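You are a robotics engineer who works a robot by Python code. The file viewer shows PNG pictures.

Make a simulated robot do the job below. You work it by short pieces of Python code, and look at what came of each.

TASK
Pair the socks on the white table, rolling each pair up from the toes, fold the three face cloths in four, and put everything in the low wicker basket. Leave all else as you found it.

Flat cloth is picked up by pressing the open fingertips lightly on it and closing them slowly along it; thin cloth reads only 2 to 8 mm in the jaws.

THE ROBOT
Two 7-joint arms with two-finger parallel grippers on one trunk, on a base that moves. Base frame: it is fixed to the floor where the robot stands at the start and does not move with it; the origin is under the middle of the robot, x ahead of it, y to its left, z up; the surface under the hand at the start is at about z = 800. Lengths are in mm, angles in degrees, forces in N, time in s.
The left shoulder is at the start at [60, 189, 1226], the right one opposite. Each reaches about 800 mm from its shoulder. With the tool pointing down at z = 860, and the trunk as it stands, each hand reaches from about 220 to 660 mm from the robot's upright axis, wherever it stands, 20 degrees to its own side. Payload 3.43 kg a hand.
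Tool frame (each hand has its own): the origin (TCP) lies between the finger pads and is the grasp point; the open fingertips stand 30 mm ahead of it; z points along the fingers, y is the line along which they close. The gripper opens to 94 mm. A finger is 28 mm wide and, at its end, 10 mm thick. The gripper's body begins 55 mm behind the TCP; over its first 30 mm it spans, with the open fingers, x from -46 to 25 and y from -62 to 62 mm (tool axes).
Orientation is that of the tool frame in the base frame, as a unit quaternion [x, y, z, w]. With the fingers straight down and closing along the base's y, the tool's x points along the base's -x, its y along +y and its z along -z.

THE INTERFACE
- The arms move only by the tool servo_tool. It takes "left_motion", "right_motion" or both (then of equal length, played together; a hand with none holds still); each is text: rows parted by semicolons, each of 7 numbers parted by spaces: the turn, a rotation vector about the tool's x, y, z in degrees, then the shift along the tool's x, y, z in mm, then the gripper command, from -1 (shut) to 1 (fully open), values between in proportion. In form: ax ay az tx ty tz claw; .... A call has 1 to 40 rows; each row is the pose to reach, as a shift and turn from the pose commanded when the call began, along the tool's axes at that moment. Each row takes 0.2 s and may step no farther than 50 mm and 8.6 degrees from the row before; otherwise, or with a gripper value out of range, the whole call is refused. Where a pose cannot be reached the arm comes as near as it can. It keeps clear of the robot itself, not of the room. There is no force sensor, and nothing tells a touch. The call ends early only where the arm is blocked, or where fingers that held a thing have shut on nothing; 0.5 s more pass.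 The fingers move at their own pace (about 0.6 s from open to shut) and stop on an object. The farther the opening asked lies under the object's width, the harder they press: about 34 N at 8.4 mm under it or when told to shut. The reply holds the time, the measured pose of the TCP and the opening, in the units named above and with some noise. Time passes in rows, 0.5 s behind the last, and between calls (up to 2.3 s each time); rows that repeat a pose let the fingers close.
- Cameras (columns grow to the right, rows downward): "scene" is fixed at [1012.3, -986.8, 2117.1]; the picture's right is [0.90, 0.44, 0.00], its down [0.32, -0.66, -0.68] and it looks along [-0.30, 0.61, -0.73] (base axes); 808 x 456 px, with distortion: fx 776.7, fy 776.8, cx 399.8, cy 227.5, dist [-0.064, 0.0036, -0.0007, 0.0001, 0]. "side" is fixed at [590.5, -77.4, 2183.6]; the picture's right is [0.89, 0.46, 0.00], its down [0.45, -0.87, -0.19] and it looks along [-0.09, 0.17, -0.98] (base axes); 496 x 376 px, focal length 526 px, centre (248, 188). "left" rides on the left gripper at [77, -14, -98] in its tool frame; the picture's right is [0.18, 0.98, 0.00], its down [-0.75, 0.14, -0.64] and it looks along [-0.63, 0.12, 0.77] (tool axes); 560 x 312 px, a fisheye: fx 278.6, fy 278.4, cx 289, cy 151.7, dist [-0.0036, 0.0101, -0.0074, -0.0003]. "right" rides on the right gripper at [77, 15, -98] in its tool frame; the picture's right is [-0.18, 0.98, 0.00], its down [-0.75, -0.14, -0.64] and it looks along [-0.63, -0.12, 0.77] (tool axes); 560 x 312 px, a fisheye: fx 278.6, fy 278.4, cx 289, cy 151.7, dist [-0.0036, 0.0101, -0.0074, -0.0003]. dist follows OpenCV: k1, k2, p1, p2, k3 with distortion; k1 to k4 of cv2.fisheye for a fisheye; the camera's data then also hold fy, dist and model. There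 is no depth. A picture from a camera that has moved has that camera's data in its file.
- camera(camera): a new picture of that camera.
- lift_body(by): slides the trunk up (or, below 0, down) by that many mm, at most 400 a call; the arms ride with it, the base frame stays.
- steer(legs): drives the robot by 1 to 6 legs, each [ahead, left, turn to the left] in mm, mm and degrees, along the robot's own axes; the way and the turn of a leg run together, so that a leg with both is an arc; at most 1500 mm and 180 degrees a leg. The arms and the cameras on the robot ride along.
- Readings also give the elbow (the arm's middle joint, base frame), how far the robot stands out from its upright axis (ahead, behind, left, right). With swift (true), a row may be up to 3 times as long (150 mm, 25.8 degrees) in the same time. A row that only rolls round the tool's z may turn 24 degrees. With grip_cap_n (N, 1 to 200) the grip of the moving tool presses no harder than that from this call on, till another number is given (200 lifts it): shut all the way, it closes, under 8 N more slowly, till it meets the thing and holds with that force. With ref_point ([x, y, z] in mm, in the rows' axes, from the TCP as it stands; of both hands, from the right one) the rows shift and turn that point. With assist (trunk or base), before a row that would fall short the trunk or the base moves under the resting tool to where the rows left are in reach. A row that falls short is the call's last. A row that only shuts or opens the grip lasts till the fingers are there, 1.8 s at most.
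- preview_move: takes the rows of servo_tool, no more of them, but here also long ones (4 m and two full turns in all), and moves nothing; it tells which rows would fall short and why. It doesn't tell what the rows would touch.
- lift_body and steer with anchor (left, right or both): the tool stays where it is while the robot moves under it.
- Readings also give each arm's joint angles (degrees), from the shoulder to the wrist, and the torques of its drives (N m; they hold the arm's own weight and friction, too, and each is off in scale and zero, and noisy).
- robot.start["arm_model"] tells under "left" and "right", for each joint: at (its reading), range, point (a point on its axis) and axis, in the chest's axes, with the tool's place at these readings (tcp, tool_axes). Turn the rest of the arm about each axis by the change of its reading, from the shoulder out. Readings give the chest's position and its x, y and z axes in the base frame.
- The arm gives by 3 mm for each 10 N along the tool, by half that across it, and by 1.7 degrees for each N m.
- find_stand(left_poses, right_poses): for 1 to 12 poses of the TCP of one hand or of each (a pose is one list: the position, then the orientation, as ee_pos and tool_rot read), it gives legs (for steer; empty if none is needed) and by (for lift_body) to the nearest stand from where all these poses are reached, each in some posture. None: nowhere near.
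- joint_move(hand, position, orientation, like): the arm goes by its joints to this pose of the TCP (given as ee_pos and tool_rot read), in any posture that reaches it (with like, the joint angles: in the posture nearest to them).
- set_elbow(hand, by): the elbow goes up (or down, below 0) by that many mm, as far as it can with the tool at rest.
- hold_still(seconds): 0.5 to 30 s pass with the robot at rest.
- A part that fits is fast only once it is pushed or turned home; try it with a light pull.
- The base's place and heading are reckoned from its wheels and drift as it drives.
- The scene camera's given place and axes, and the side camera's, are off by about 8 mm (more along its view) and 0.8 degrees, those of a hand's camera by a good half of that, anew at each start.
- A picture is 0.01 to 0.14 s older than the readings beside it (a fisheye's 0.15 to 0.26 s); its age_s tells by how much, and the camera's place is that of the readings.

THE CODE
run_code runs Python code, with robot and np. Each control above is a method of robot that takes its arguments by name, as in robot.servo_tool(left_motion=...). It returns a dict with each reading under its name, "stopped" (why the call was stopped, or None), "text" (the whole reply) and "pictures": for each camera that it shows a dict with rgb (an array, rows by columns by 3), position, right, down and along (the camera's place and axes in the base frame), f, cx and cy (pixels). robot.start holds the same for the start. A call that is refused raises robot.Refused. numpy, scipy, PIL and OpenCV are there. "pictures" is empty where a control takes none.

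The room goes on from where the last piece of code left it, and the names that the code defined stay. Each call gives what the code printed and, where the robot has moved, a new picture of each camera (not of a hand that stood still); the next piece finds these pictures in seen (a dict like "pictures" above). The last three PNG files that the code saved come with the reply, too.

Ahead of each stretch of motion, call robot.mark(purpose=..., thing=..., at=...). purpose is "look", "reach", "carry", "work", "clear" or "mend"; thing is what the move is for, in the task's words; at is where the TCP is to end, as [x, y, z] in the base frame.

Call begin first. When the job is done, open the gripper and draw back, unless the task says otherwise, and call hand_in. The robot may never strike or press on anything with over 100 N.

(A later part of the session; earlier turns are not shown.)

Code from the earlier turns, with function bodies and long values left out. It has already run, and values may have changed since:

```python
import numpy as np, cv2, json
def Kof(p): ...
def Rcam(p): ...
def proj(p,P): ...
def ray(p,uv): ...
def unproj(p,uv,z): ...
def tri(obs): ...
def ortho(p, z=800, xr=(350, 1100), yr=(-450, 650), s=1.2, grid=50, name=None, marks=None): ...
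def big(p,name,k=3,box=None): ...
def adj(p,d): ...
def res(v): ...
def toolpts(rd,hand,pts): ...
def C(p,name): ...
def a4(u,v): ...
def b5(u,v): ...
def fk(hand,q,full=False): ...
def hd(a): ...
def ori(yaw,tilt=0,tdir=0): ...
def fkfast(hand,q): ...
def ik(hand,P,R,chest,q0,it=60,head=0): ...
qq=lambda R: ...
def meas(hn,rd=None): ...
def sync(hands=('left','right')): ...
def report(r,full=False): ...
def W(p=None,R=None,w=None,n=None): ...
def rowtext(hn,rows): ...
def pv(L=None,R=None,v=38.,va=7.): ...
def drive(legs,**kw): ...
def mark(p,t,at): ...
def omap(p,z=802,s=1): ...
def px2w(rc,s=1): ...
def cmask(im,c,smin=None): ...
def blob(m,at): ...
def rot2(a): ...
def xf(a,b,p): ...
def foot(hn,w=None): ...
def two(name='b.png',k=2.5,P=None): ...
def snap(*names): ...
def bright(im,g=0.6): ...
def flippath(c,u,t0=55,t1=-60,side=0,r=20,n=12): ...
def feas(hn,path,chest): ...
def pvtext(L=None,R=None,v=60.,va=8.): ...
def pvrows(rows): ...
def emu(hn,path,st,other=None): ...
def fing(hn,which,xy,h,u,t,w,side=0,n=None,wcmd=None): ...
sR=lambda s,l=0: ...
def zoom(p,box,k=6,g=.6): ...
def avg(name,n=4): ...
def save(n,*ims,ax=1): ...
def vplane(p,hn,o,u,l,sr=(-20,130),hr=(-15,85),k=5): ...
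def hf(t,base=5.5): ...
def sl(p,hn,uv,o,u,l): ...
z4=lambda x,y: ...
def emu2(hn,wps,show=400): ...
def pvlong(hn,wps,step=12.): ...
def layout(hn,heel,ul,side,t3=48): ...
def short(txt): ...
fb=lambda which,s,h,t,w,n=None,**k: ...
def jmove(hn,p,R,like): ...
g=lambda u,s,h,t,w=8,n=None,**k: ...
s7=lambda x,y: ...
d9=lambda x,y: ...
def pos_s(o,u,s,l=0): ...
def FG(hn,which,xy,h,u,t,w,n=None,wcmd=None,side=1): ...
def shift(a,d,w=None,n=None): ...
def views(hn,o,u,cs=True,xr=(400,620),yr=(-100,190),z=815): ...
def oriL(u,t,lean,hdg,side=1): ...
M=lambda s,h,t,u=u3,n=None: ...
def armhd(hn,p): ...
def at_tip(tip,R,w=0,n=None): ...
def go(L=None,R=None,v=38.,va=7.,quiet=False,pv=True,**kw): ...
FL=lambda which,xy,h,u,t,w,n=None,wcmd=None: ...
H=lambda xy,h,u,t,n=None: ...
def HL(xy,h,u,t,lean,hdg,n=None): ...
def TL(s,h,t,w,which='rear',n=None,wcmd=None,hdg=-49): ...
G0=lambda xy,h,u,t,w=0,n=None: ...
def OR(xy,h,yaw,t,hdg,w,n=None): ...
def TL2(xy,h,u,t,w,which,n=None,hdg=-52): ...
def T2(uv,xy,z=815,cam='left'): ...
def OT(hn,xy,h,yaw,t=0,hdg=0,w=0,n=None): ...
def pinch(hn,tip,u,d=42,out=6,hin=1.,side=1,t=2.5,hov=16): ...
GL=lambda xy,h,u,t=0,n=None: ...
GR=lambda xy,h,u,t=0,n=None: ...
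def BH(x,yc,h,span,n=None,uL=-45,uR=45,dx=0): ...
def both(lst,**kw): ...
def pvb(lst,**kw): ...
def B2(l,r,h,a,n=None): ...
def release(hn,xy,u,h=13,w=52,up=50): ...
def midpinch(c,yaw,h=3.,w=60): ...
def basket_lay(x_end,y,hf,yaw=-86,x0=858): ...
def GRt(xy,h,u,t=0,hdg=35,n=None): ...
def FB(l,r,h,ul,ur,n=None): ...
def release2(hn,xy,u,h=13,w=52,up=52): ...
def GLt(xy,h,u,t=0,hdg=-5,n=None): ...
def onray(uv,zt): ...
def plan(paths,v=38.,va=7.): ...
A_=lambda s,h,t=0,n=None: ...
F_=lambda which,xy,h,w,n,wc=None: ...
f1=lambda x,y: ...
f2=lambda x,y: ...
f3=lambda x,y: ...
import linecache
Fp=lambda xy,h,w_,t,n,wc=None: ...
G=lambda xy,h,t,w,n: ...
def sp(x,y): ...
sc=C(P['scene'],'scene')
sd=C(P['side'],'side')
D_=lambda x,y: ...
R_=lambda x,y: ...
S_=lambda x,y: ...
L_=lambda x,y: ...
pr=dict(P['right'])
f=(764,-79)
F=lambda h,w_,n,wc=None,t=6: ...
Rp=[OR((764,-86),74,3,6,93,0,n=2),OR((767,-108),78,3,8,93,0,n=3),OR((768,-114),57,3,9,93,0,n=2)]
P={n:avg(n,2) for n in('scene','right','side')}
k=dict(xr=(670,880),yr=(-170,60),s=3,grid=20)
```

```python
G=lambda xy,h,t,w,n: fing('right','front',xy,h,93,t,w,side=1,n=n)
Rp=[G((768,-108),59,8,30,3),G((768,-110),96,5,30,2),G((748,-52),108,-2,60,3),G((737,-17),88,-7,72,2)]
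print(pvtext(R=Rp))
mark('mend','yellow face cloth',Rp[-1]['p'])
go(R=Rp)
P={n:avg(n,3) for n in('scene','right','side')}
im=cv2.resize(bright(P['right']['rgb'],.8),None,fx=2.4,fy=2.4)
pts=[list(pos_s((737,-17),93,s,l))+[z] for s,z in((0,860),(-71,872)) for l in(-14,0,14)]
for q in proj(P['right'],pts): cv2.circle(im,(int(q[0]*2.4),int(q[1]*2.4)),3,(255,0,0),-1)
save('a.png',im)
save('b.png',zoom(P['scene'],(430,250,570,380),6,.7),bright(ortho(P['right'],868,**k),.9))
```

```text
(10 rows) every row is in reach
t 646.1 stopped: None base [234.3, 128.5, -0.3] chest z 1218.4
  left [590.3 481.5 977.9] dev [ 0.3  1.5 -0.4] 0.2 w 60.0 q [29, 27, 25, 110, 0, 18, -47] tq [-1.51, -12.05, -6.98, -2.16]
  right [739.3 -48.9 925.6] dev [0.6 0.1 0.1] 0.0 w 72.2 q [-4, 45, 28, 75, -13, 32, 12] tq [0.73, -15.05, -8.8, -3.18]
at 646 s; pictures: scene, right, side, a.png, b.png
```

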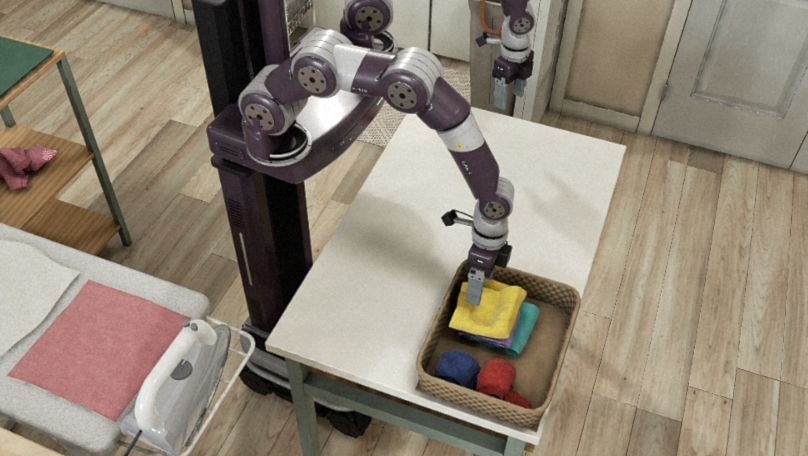

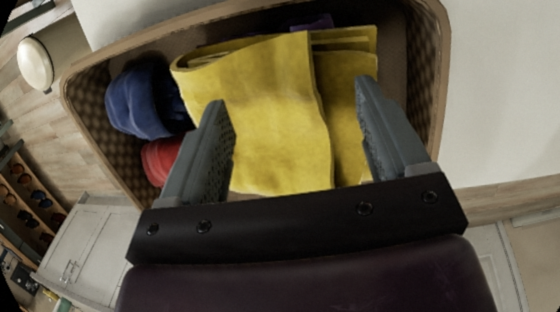

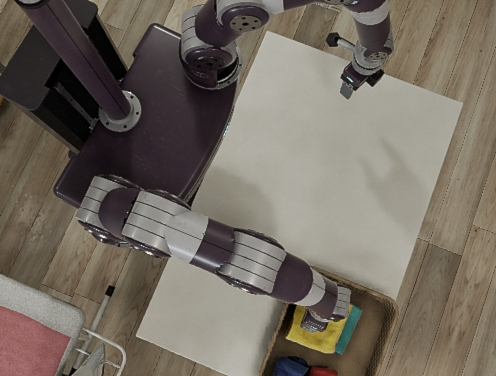

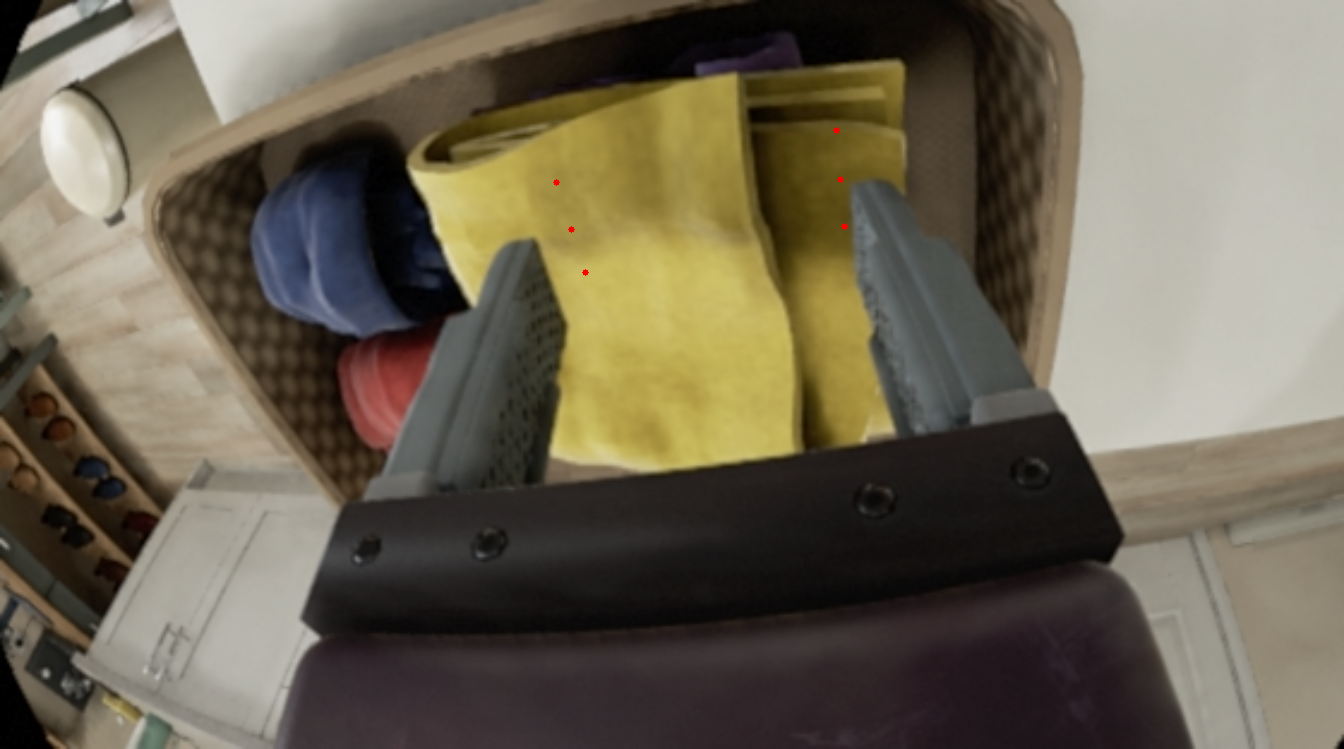

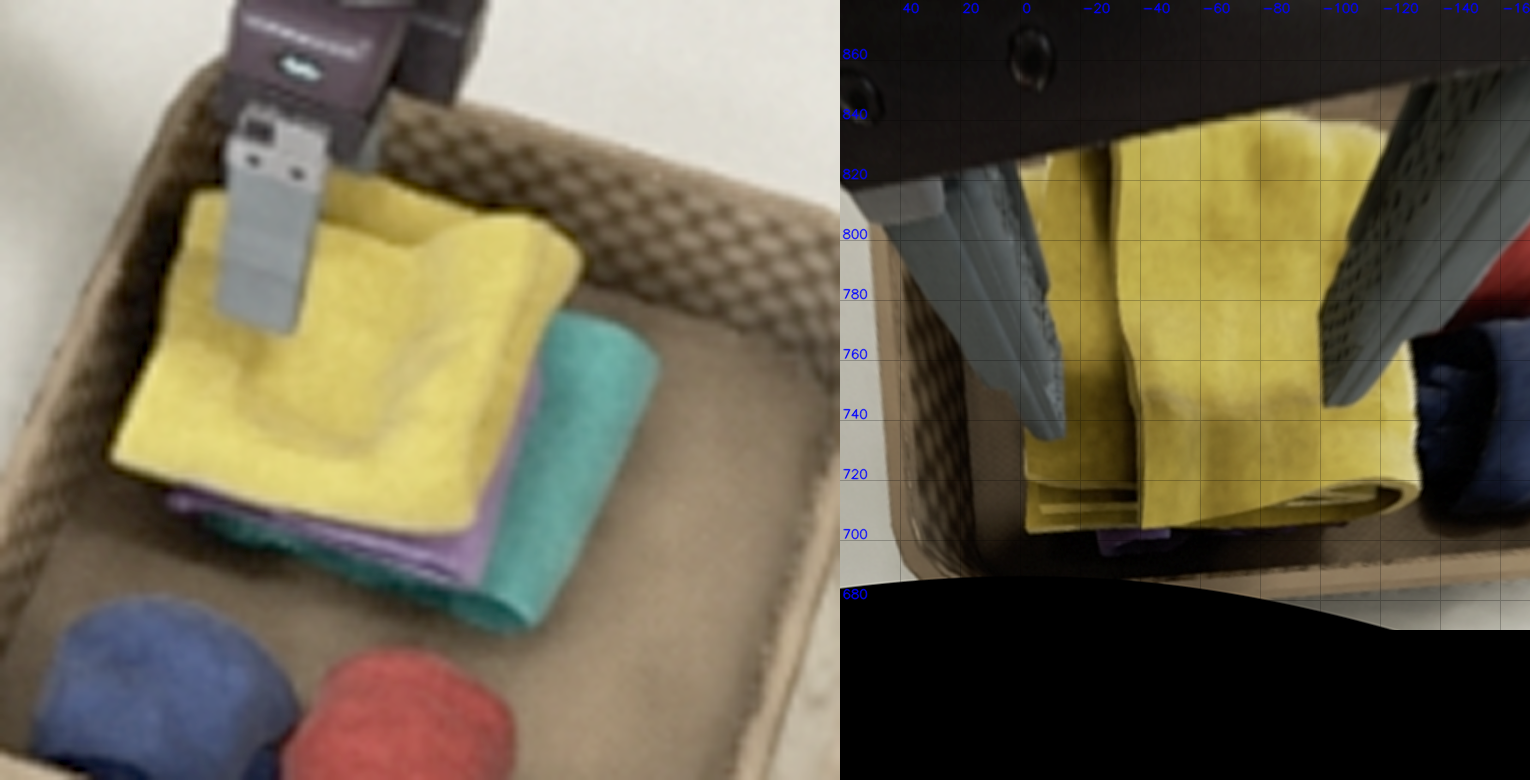

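```python
p0=(738,-13)
Rp=[G(p0,62,-8,72,2),G(p0,47,-8,72,2),G(p0,47,-9.5,58,3),G(p0,47,-12,43,3)]
print(pvtext(R=Rp))
mark('work','yellow face cloth',Rp[-1]['p'])
go(R=Rp)
P={n:avg(n,2) for n in('scene','right')}
save('a.png',cv2.resize(bright(P['right']['rgb'],.75),None,fx=2.4,fy=2.4))
```

```text
(10 rows) every row is in reach
t 648.6 stopped: None base [234.3, 128.5, -0.3] chest z 1219.3
  left [590.2 481.6 977.8] dev [ 0.2  1.6 -0.5] 0.2 w 60.0 q [29, 26, 27, 109, 0, 18, -47] tq [-1.27, -11.57, -7.2, -2.39]
  right [739.2 -27.2 884.5] dev [0.4 0.6 0.4] 0.5 w 50.5 q [-10, 54, 26, 72, -24, 32, 27] tq [0.74, -14.6, -7.36, -2.85]
at 649 s; pictures: scene, right, side, a.png
```

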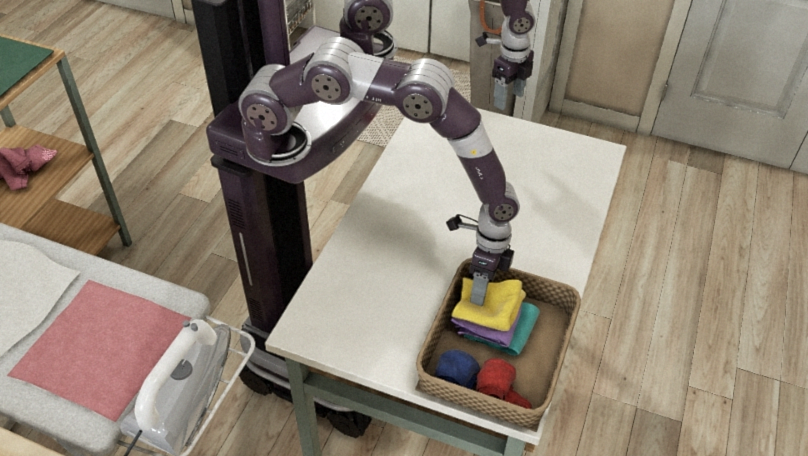

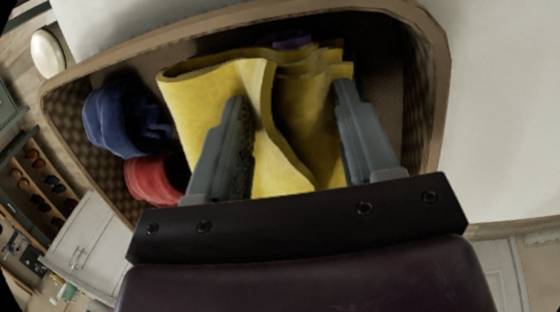

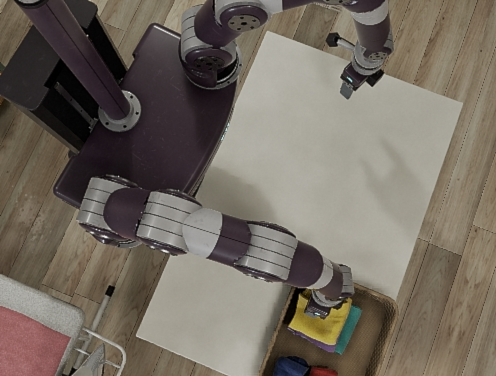

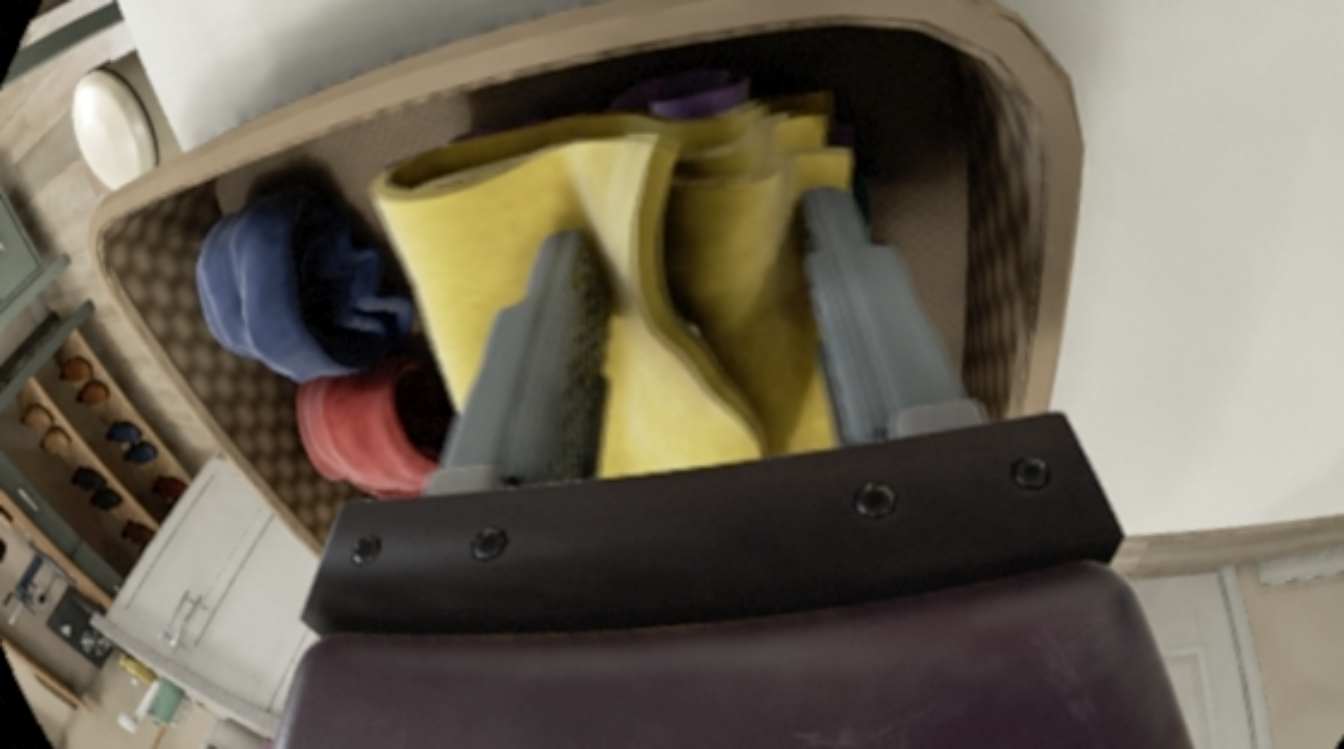

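```python
Rp=[G(p0,47,-19,44,3),G(p0,47,-26,46,3),G((738,-14),72,-20,50,2),G((738,-18),100,-6,40,3)]
print(pvtext(R=Rp))
mark('clear','yellow face cloth',Rp[-1]['p'])
go(R=Rp)
P={n:avg(n,3) for n in('scene','right','left')}
save('a.png',cv2.resize(bright(P['right']['rgb'],.75),None,fx=2.4,fy=2.4))
save('b.png',zoom(P['scene'],(430,250,570,380),5,.7),bright(ortho(P['right'],868,**k),.9),zoom(P['left'],(0,140,80,240),6.5,.7))
```

```text
(11 rows) every row is in reach
t 652.6 stopped: None base [234.3, 128.5, -0.3] chest z 1219.3
  left [590.2 481.5 977.8] dev [ 0.2  1.5 -0.5] 0.2 w 60.0 q [29, 26, 27, 109, 0, 18, -47] tq [-1.29, -11.82, -7.26, -2.45]
  right [738.8 -34.8 934.7] dev [-0.1 -0.1 -0.5] 0.3 w 40.3 q [-6, 46, 24, 78, -12, 32, 12] tq [0.48, -14.48, -8.52, -3.66]
at 653 s; pictures: scene, right, side, a.png, b.png
```

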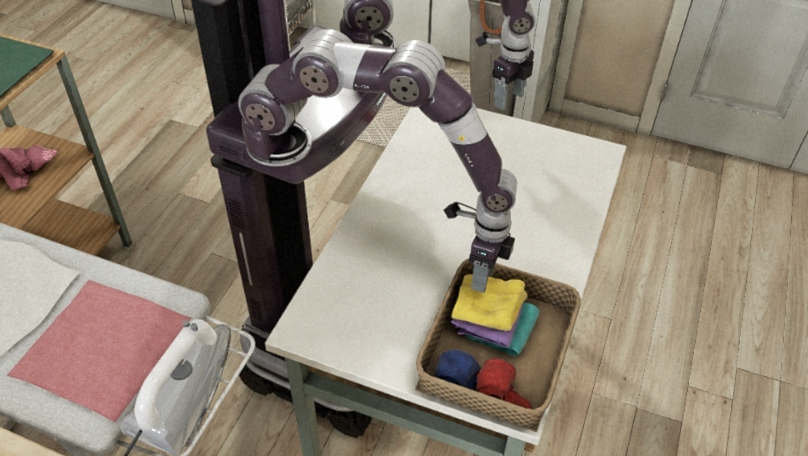

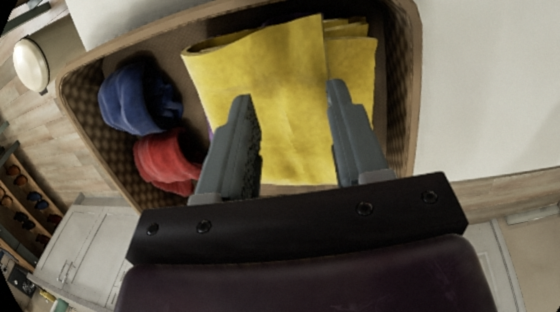

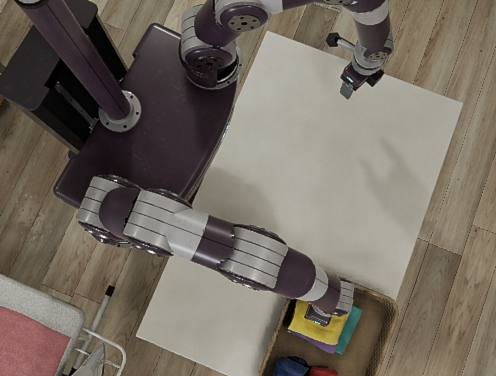

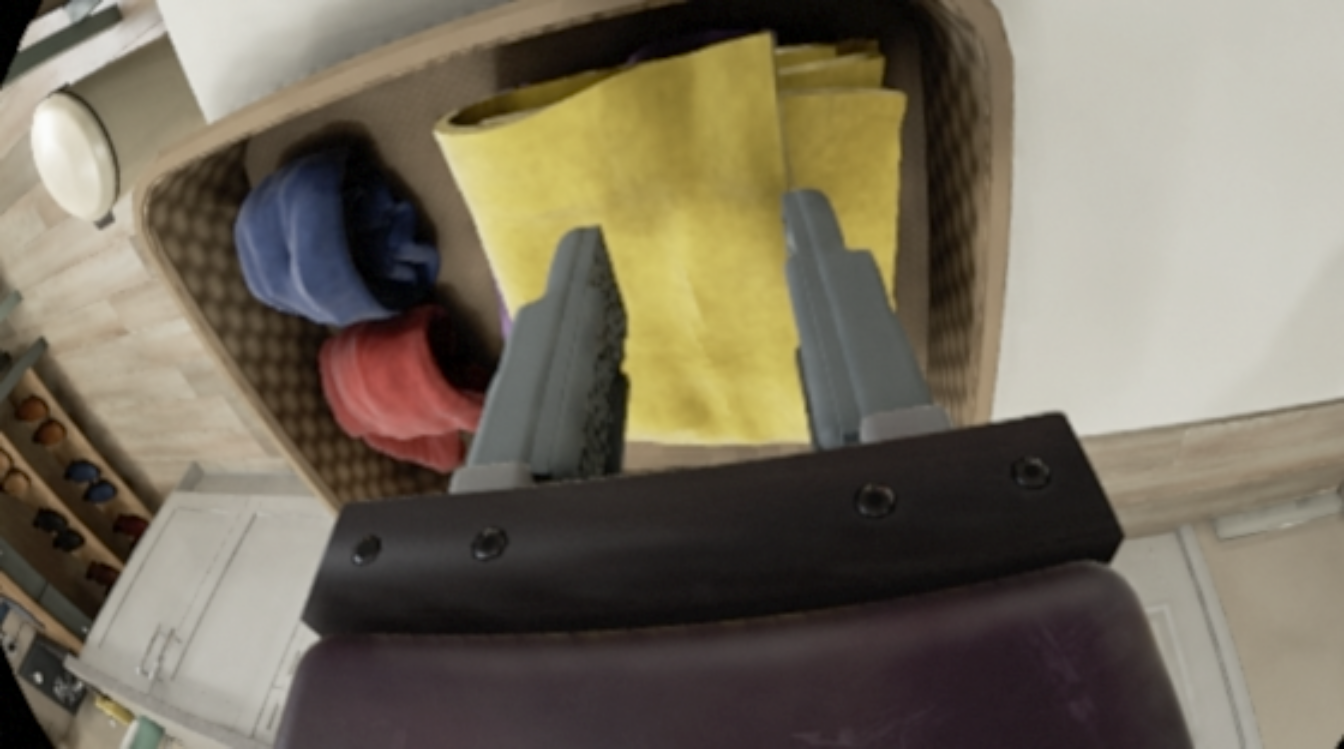

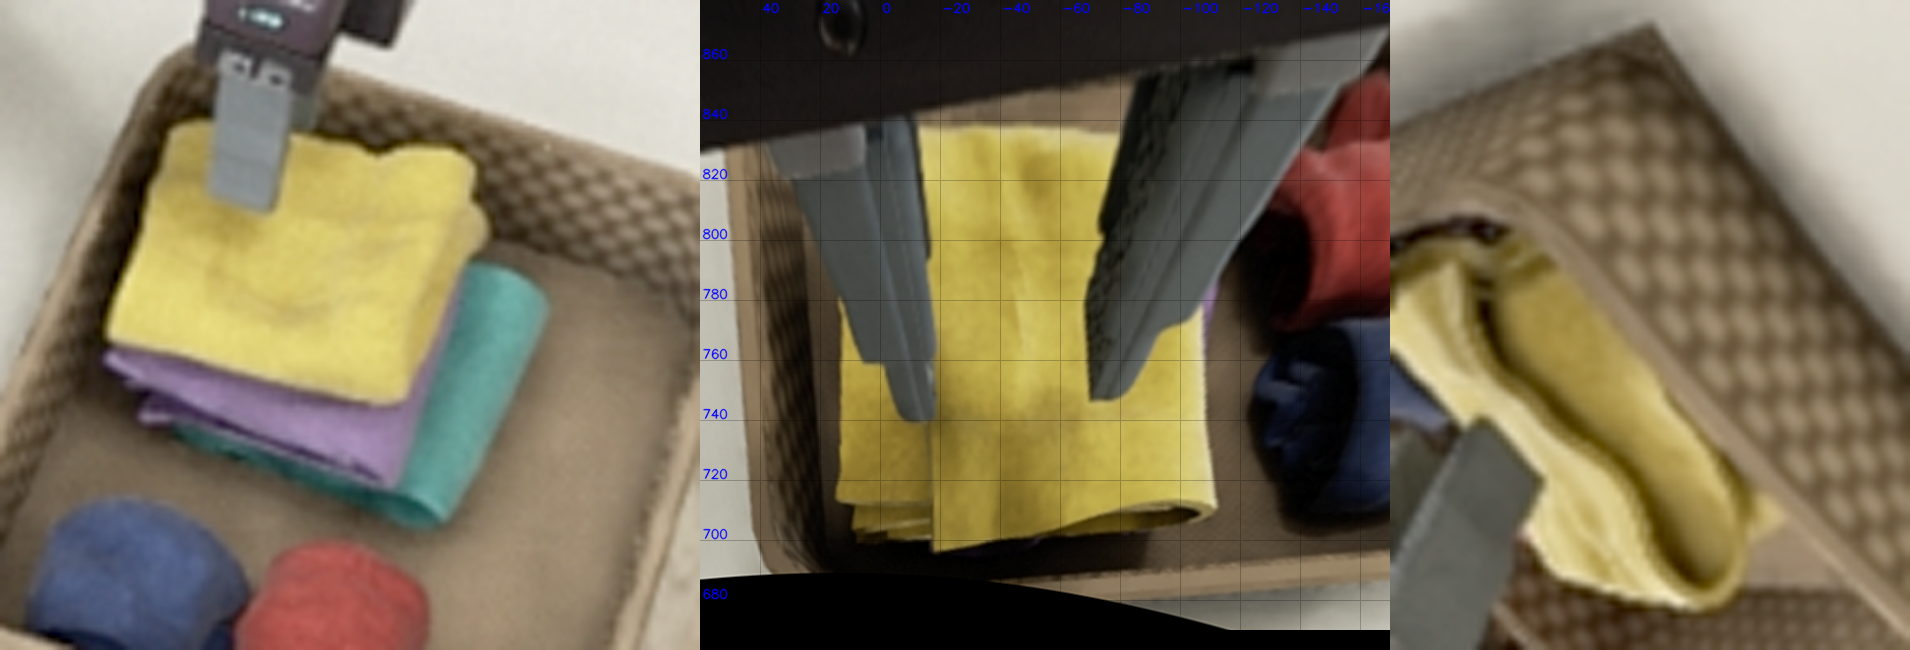

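```python
Pb={n:avg(n,4) for n in('right',)}
Rp=[OR((715,-75),150,2,0,0,60,n=3),OR((640,-130),185,0,0,0,85,n=3),OR((560,-170),200,0,0,0,90,n=3)]
print(pvtext(R=Rp))
mark('clear','low wicker basket',Rp[-1]['p'])
go(R=Rp)
P={n:avg(n,8) for n in('scene','right','left','side')}
save('a.png',zoom(P['scene'],(405,245,595,435),5,.8),zoom(P['side'],(250,255,410,376),5.5,.7))
save('b.png',cv2.resize(bright(P['right']['rgb'],.7),None,fx=2.4,fy=2.4))
save('c.png',zoom(Pb['right'],(80,40,230,210),5,.6))
```

```text
(9 rows) every row is in reach
t 655.6 stopped: None base [234.3, 128.5, -0.3] chest z 1219.2
  left [590.5 481.1 977.9] dev [ 0.5  1.1 -0.4] 0.2 w 60.0 q [29, 26, 27, 109, 0, 18, -47] tq [-1.83, -11.54, -7.07, -2.8]
  right [ 560.  -170.9 1032.9] dev [-0.  -0.9 -0.4] 0.3 w 91.1 q [23, 9, 32, 117, 0, 23, -23] tq [0.32, -8.15, -6.66, -3.2]
at 656 s; pictures: scene, right, side, a.png, b.png, c.png
```

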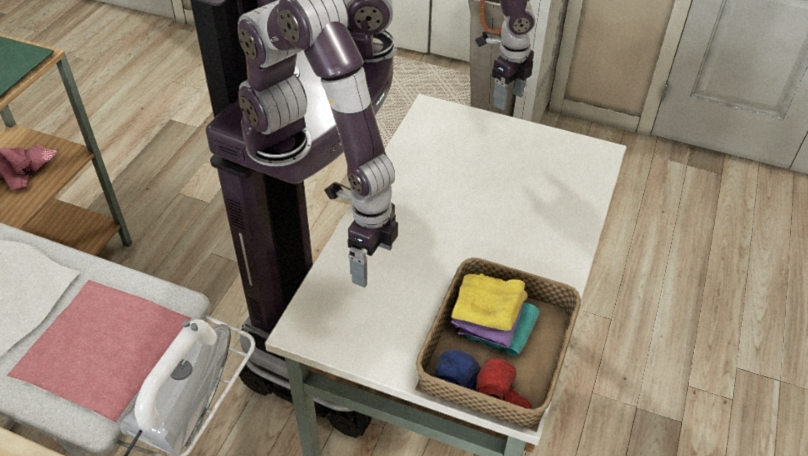

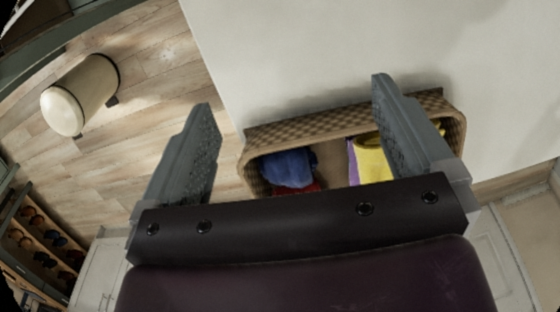

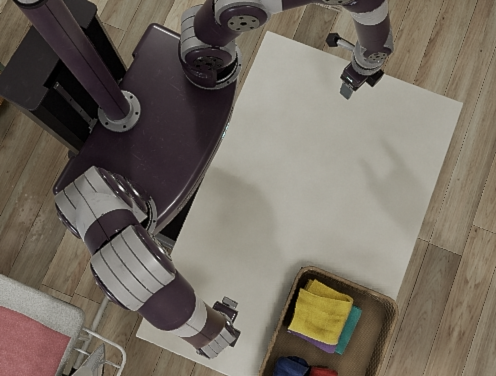

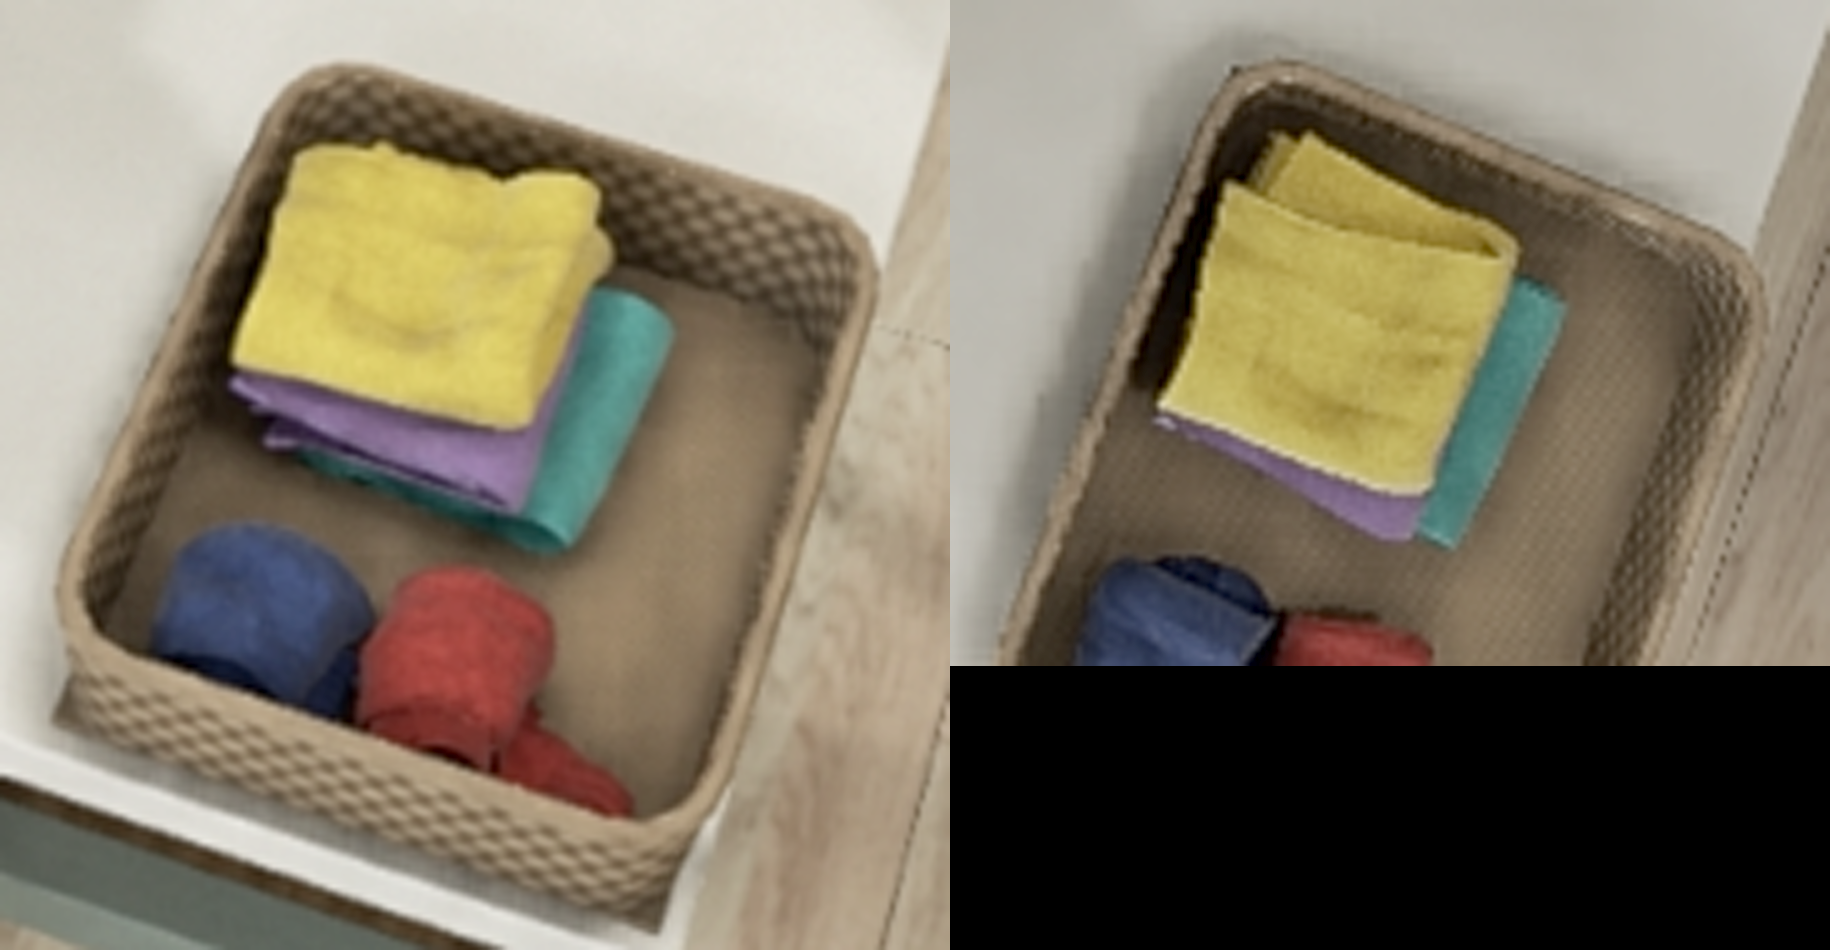

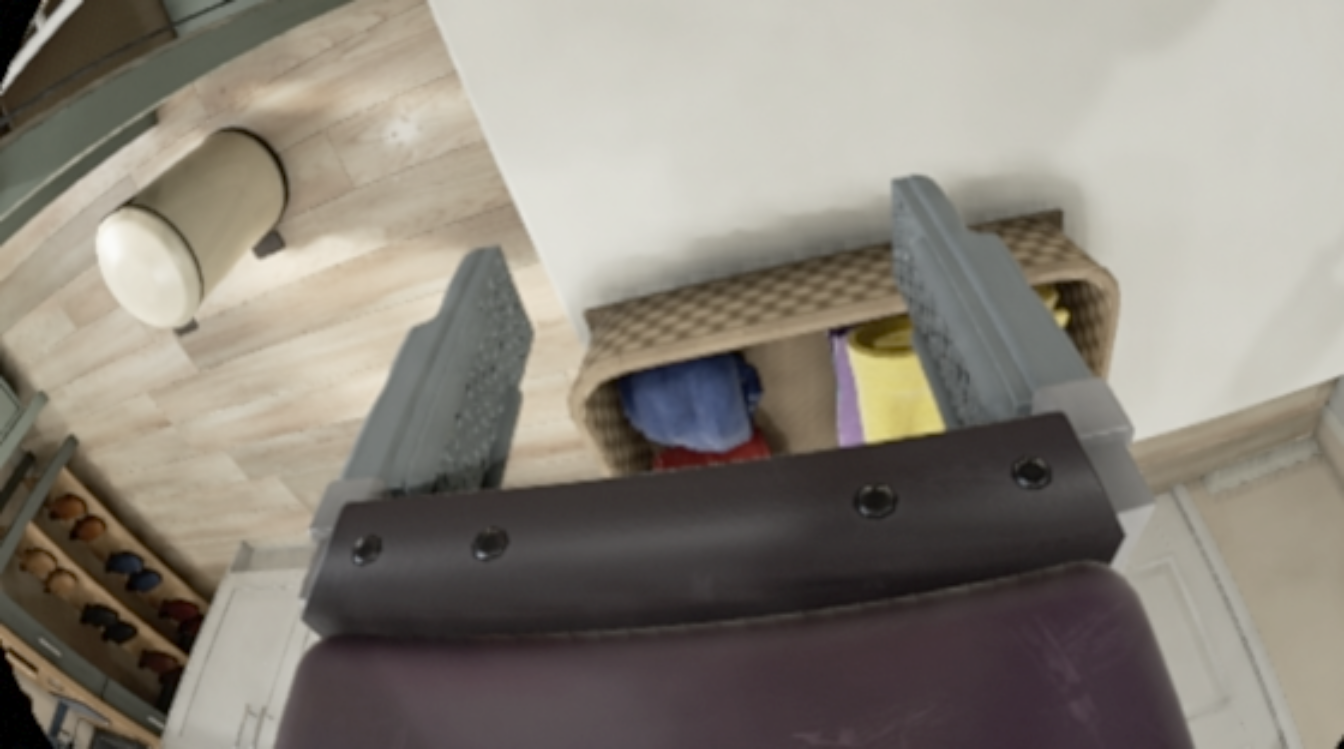

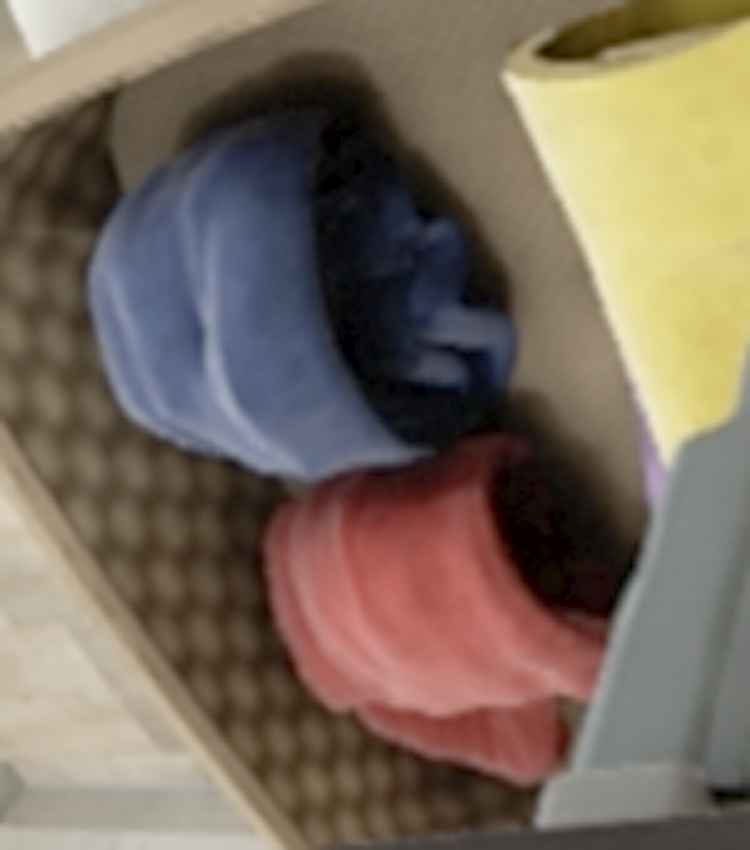

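```python
ks=sorted([k for k in linecache.cache if str(k).startswith('code')],key=lambda k:int(k[4:]))
hit=[k for k in ks if 'red' in ''.join(linecache.cache[k][2]) and 'mark(' in ''.join(linecache.cache[k][2])]
print(hit)
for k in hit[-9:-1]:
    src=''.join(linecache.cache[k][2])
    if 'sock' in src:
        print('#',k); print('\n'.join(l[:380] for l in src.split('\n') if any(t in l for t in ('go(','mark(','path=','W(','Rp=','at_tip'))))
pc=avg('scene',16); sc=C(pc,'scene')
save('e.png',zoom(pc,(465,350,545,425),12,.6),ortho(sc,812,(760,950),(-300,-110),4.5,20))
st=robot.start['pictures']
save('f.png',cv2.resize(st['side']['rgb'],None,fx=1.6,fy=1.6),cv2.resize(st['scene']['rgb'],None,fx=1.3,fy=1.3))
```

```text
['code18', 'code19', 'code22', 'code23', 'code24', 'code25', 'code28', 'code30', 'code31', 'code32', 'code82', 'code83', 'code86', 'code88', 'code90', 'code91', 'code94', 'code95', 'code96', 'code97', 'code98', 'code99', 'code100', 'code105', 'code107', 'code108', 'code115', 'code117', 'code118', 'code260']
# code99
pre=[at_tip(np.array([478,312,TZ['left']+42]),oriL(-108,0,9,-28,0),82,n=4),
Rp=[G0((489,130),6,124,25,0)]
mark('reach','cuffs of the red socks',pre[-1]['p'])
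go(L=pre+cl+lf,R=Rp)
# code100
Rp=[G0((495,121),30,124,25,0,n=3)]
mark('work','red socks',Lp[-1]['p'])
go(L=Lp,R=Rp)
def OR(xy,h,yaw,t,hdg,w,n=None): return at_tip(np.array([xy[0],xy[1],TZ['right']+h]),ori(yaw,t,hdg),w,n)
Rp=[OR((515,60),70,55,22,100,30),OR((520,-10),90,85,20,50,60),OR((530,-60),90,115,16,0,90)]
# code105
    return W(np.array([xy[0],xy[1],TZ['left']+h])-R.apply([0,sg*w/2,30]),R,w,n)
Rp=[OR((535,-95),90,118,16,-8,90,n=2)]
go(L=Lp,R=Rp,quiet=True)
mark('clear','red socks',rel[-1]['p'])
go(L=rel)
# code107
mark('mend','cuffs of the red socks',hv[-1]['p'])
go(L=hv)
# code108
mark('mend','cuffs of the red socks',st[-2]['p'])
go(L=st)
at 656 s; pictures: e.png, f.png
```

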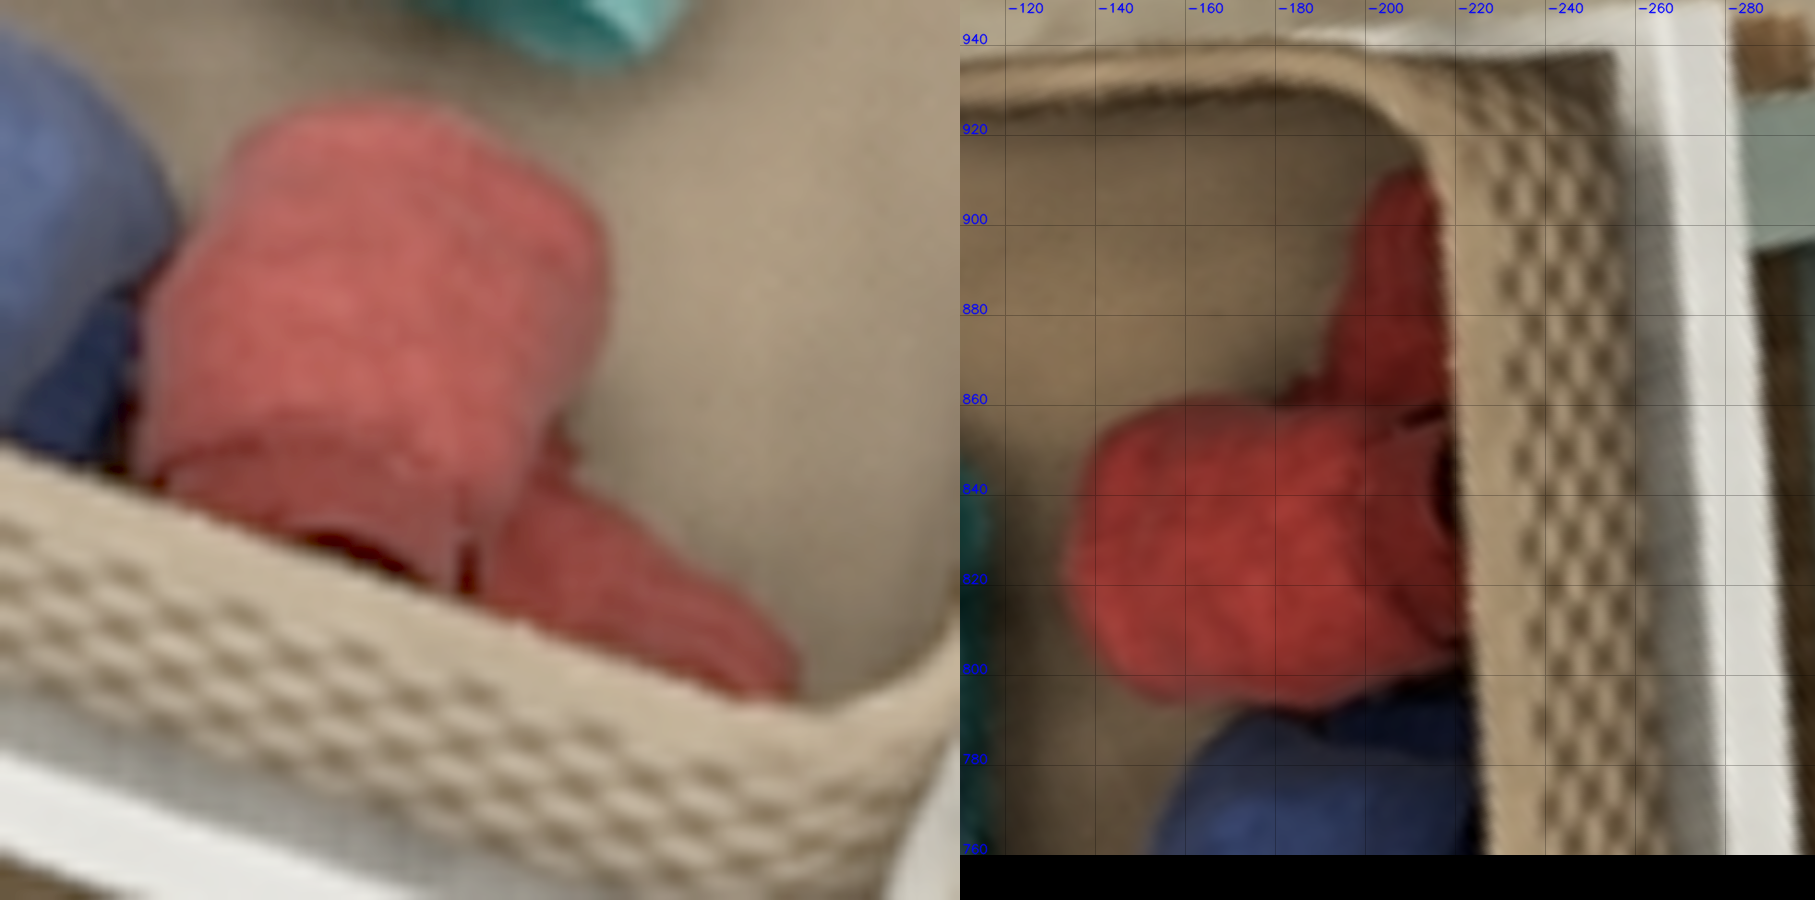

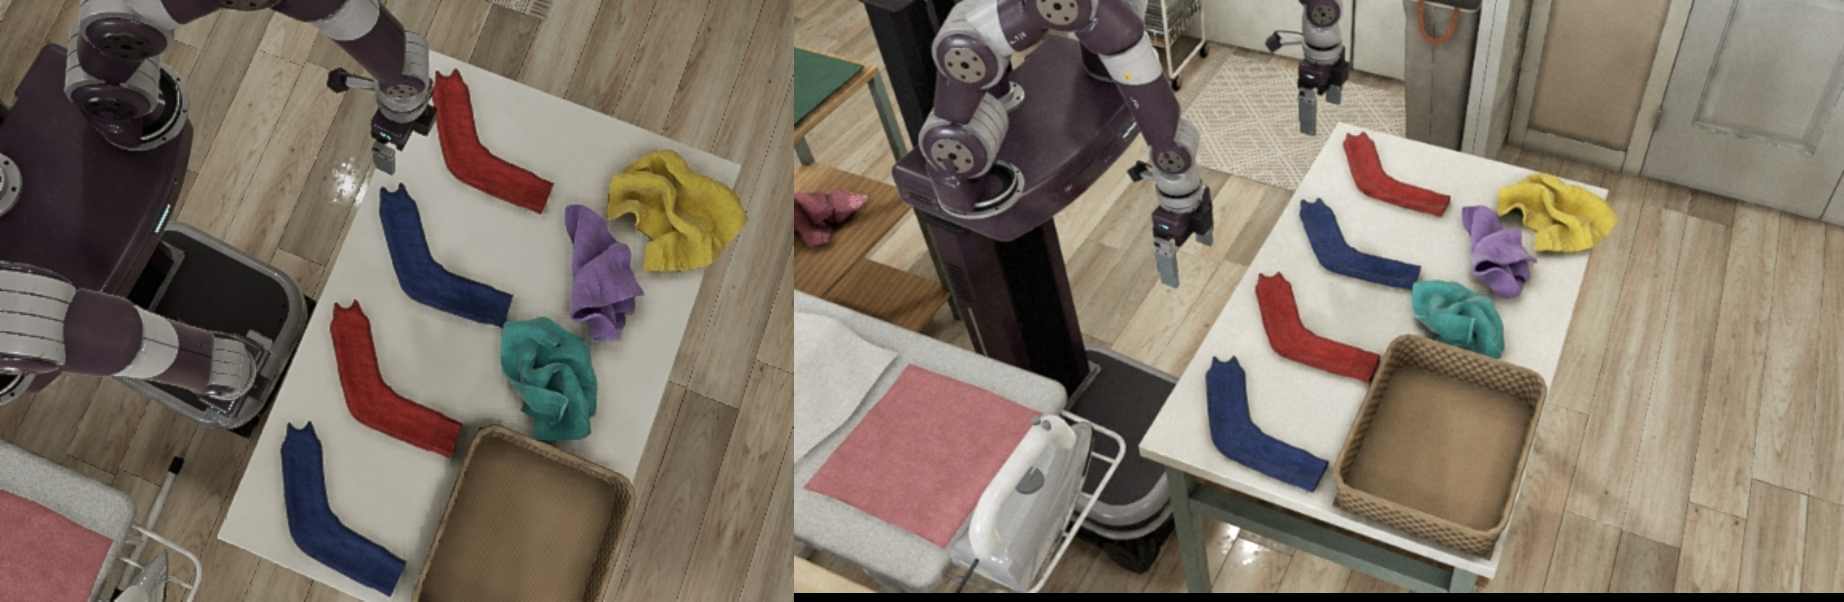

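```python
sd=C(avg('side',8),'side')
k=dict(xr=(700,950),yr=(-290,-110),s=3.2,grid=20)
pr=dict(Pb['right']); pr['position']=np.array(pr['position'])-np.array([7,-2,4])
for z in (862,):
    save('e.png',bright(ortho(sd,z,**k),.7),bright(ortho(sc,z,**k),.7),bright(ortho(pr,z,**k),.7))
```

```text
at 656 s; pictures: e.png
```

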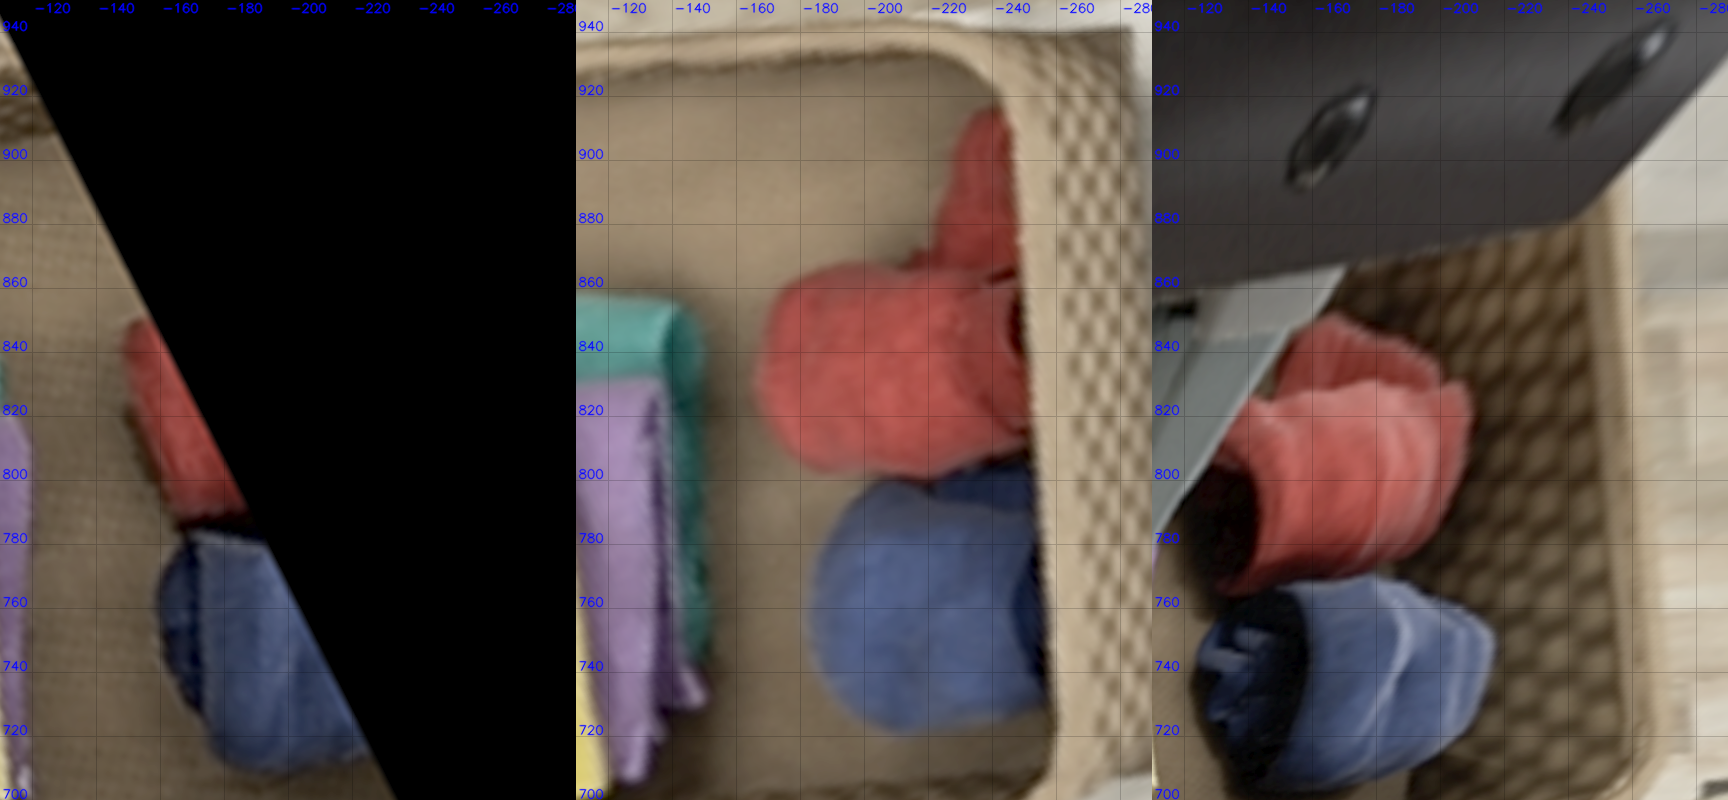

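```python
hv=[OR((670,-182),165,0,10,-12,50,n=4),OR((775,-193),118,2,21,-10,20,n=4),OR((820,-196),74,3,26,-8,14,n=3)]
rl=[OR((827,-196),45,3,27,-8,14,n=3),OR((870,-195),43,3,30,-8,14,n=4),OR((912,-194),43,3,33,-8,14,n=4)]
print(pvtext(R=hv+rl))
mark('reach','red socks',hv[-1]['p'])
go(R=hv)
P={n:avg(n,3) for n in('scene','right')}
im=cv2.resize(bright(P['right']['rgb'],.6),None,fx=2.4,fy=2.4)
for q in proj(P['right'],[[815,-196+l,850] for l in(-17,0,17)]+[[831,-196,853]]): cv2.circle(im,(int(q[0]*2.4),int(q[1]*2.4)),3,(0,255,0),-1)
save('a.png',im); save('b.png',zoom(P['scene'],(420,300,560,430),6,.6))
```

```text
(22 rows) every row is in reach
t 658.6 stopped: None base [234.3, 128.5, -0.3] chest z 1219.3
  left [590.4 481.  977.9] dev [ 0.4  1.  -0.4] 0.2 w 60.0 q [29, 26, 27, 109, 0, 18, -47] tq [-1.5, -11.56, -7.54, -2.5]
  right [ 806.5 -194.6  904.3] dev [-0.5 -0.4  0. ] 0.2 w 46.1 q [16, 44, 44, 60, 32, 7, -50] tq [-0.29, -15.16, -8.85, -4.05]
at 659 s; pictures: scene, right, side, a.png, b.png
```

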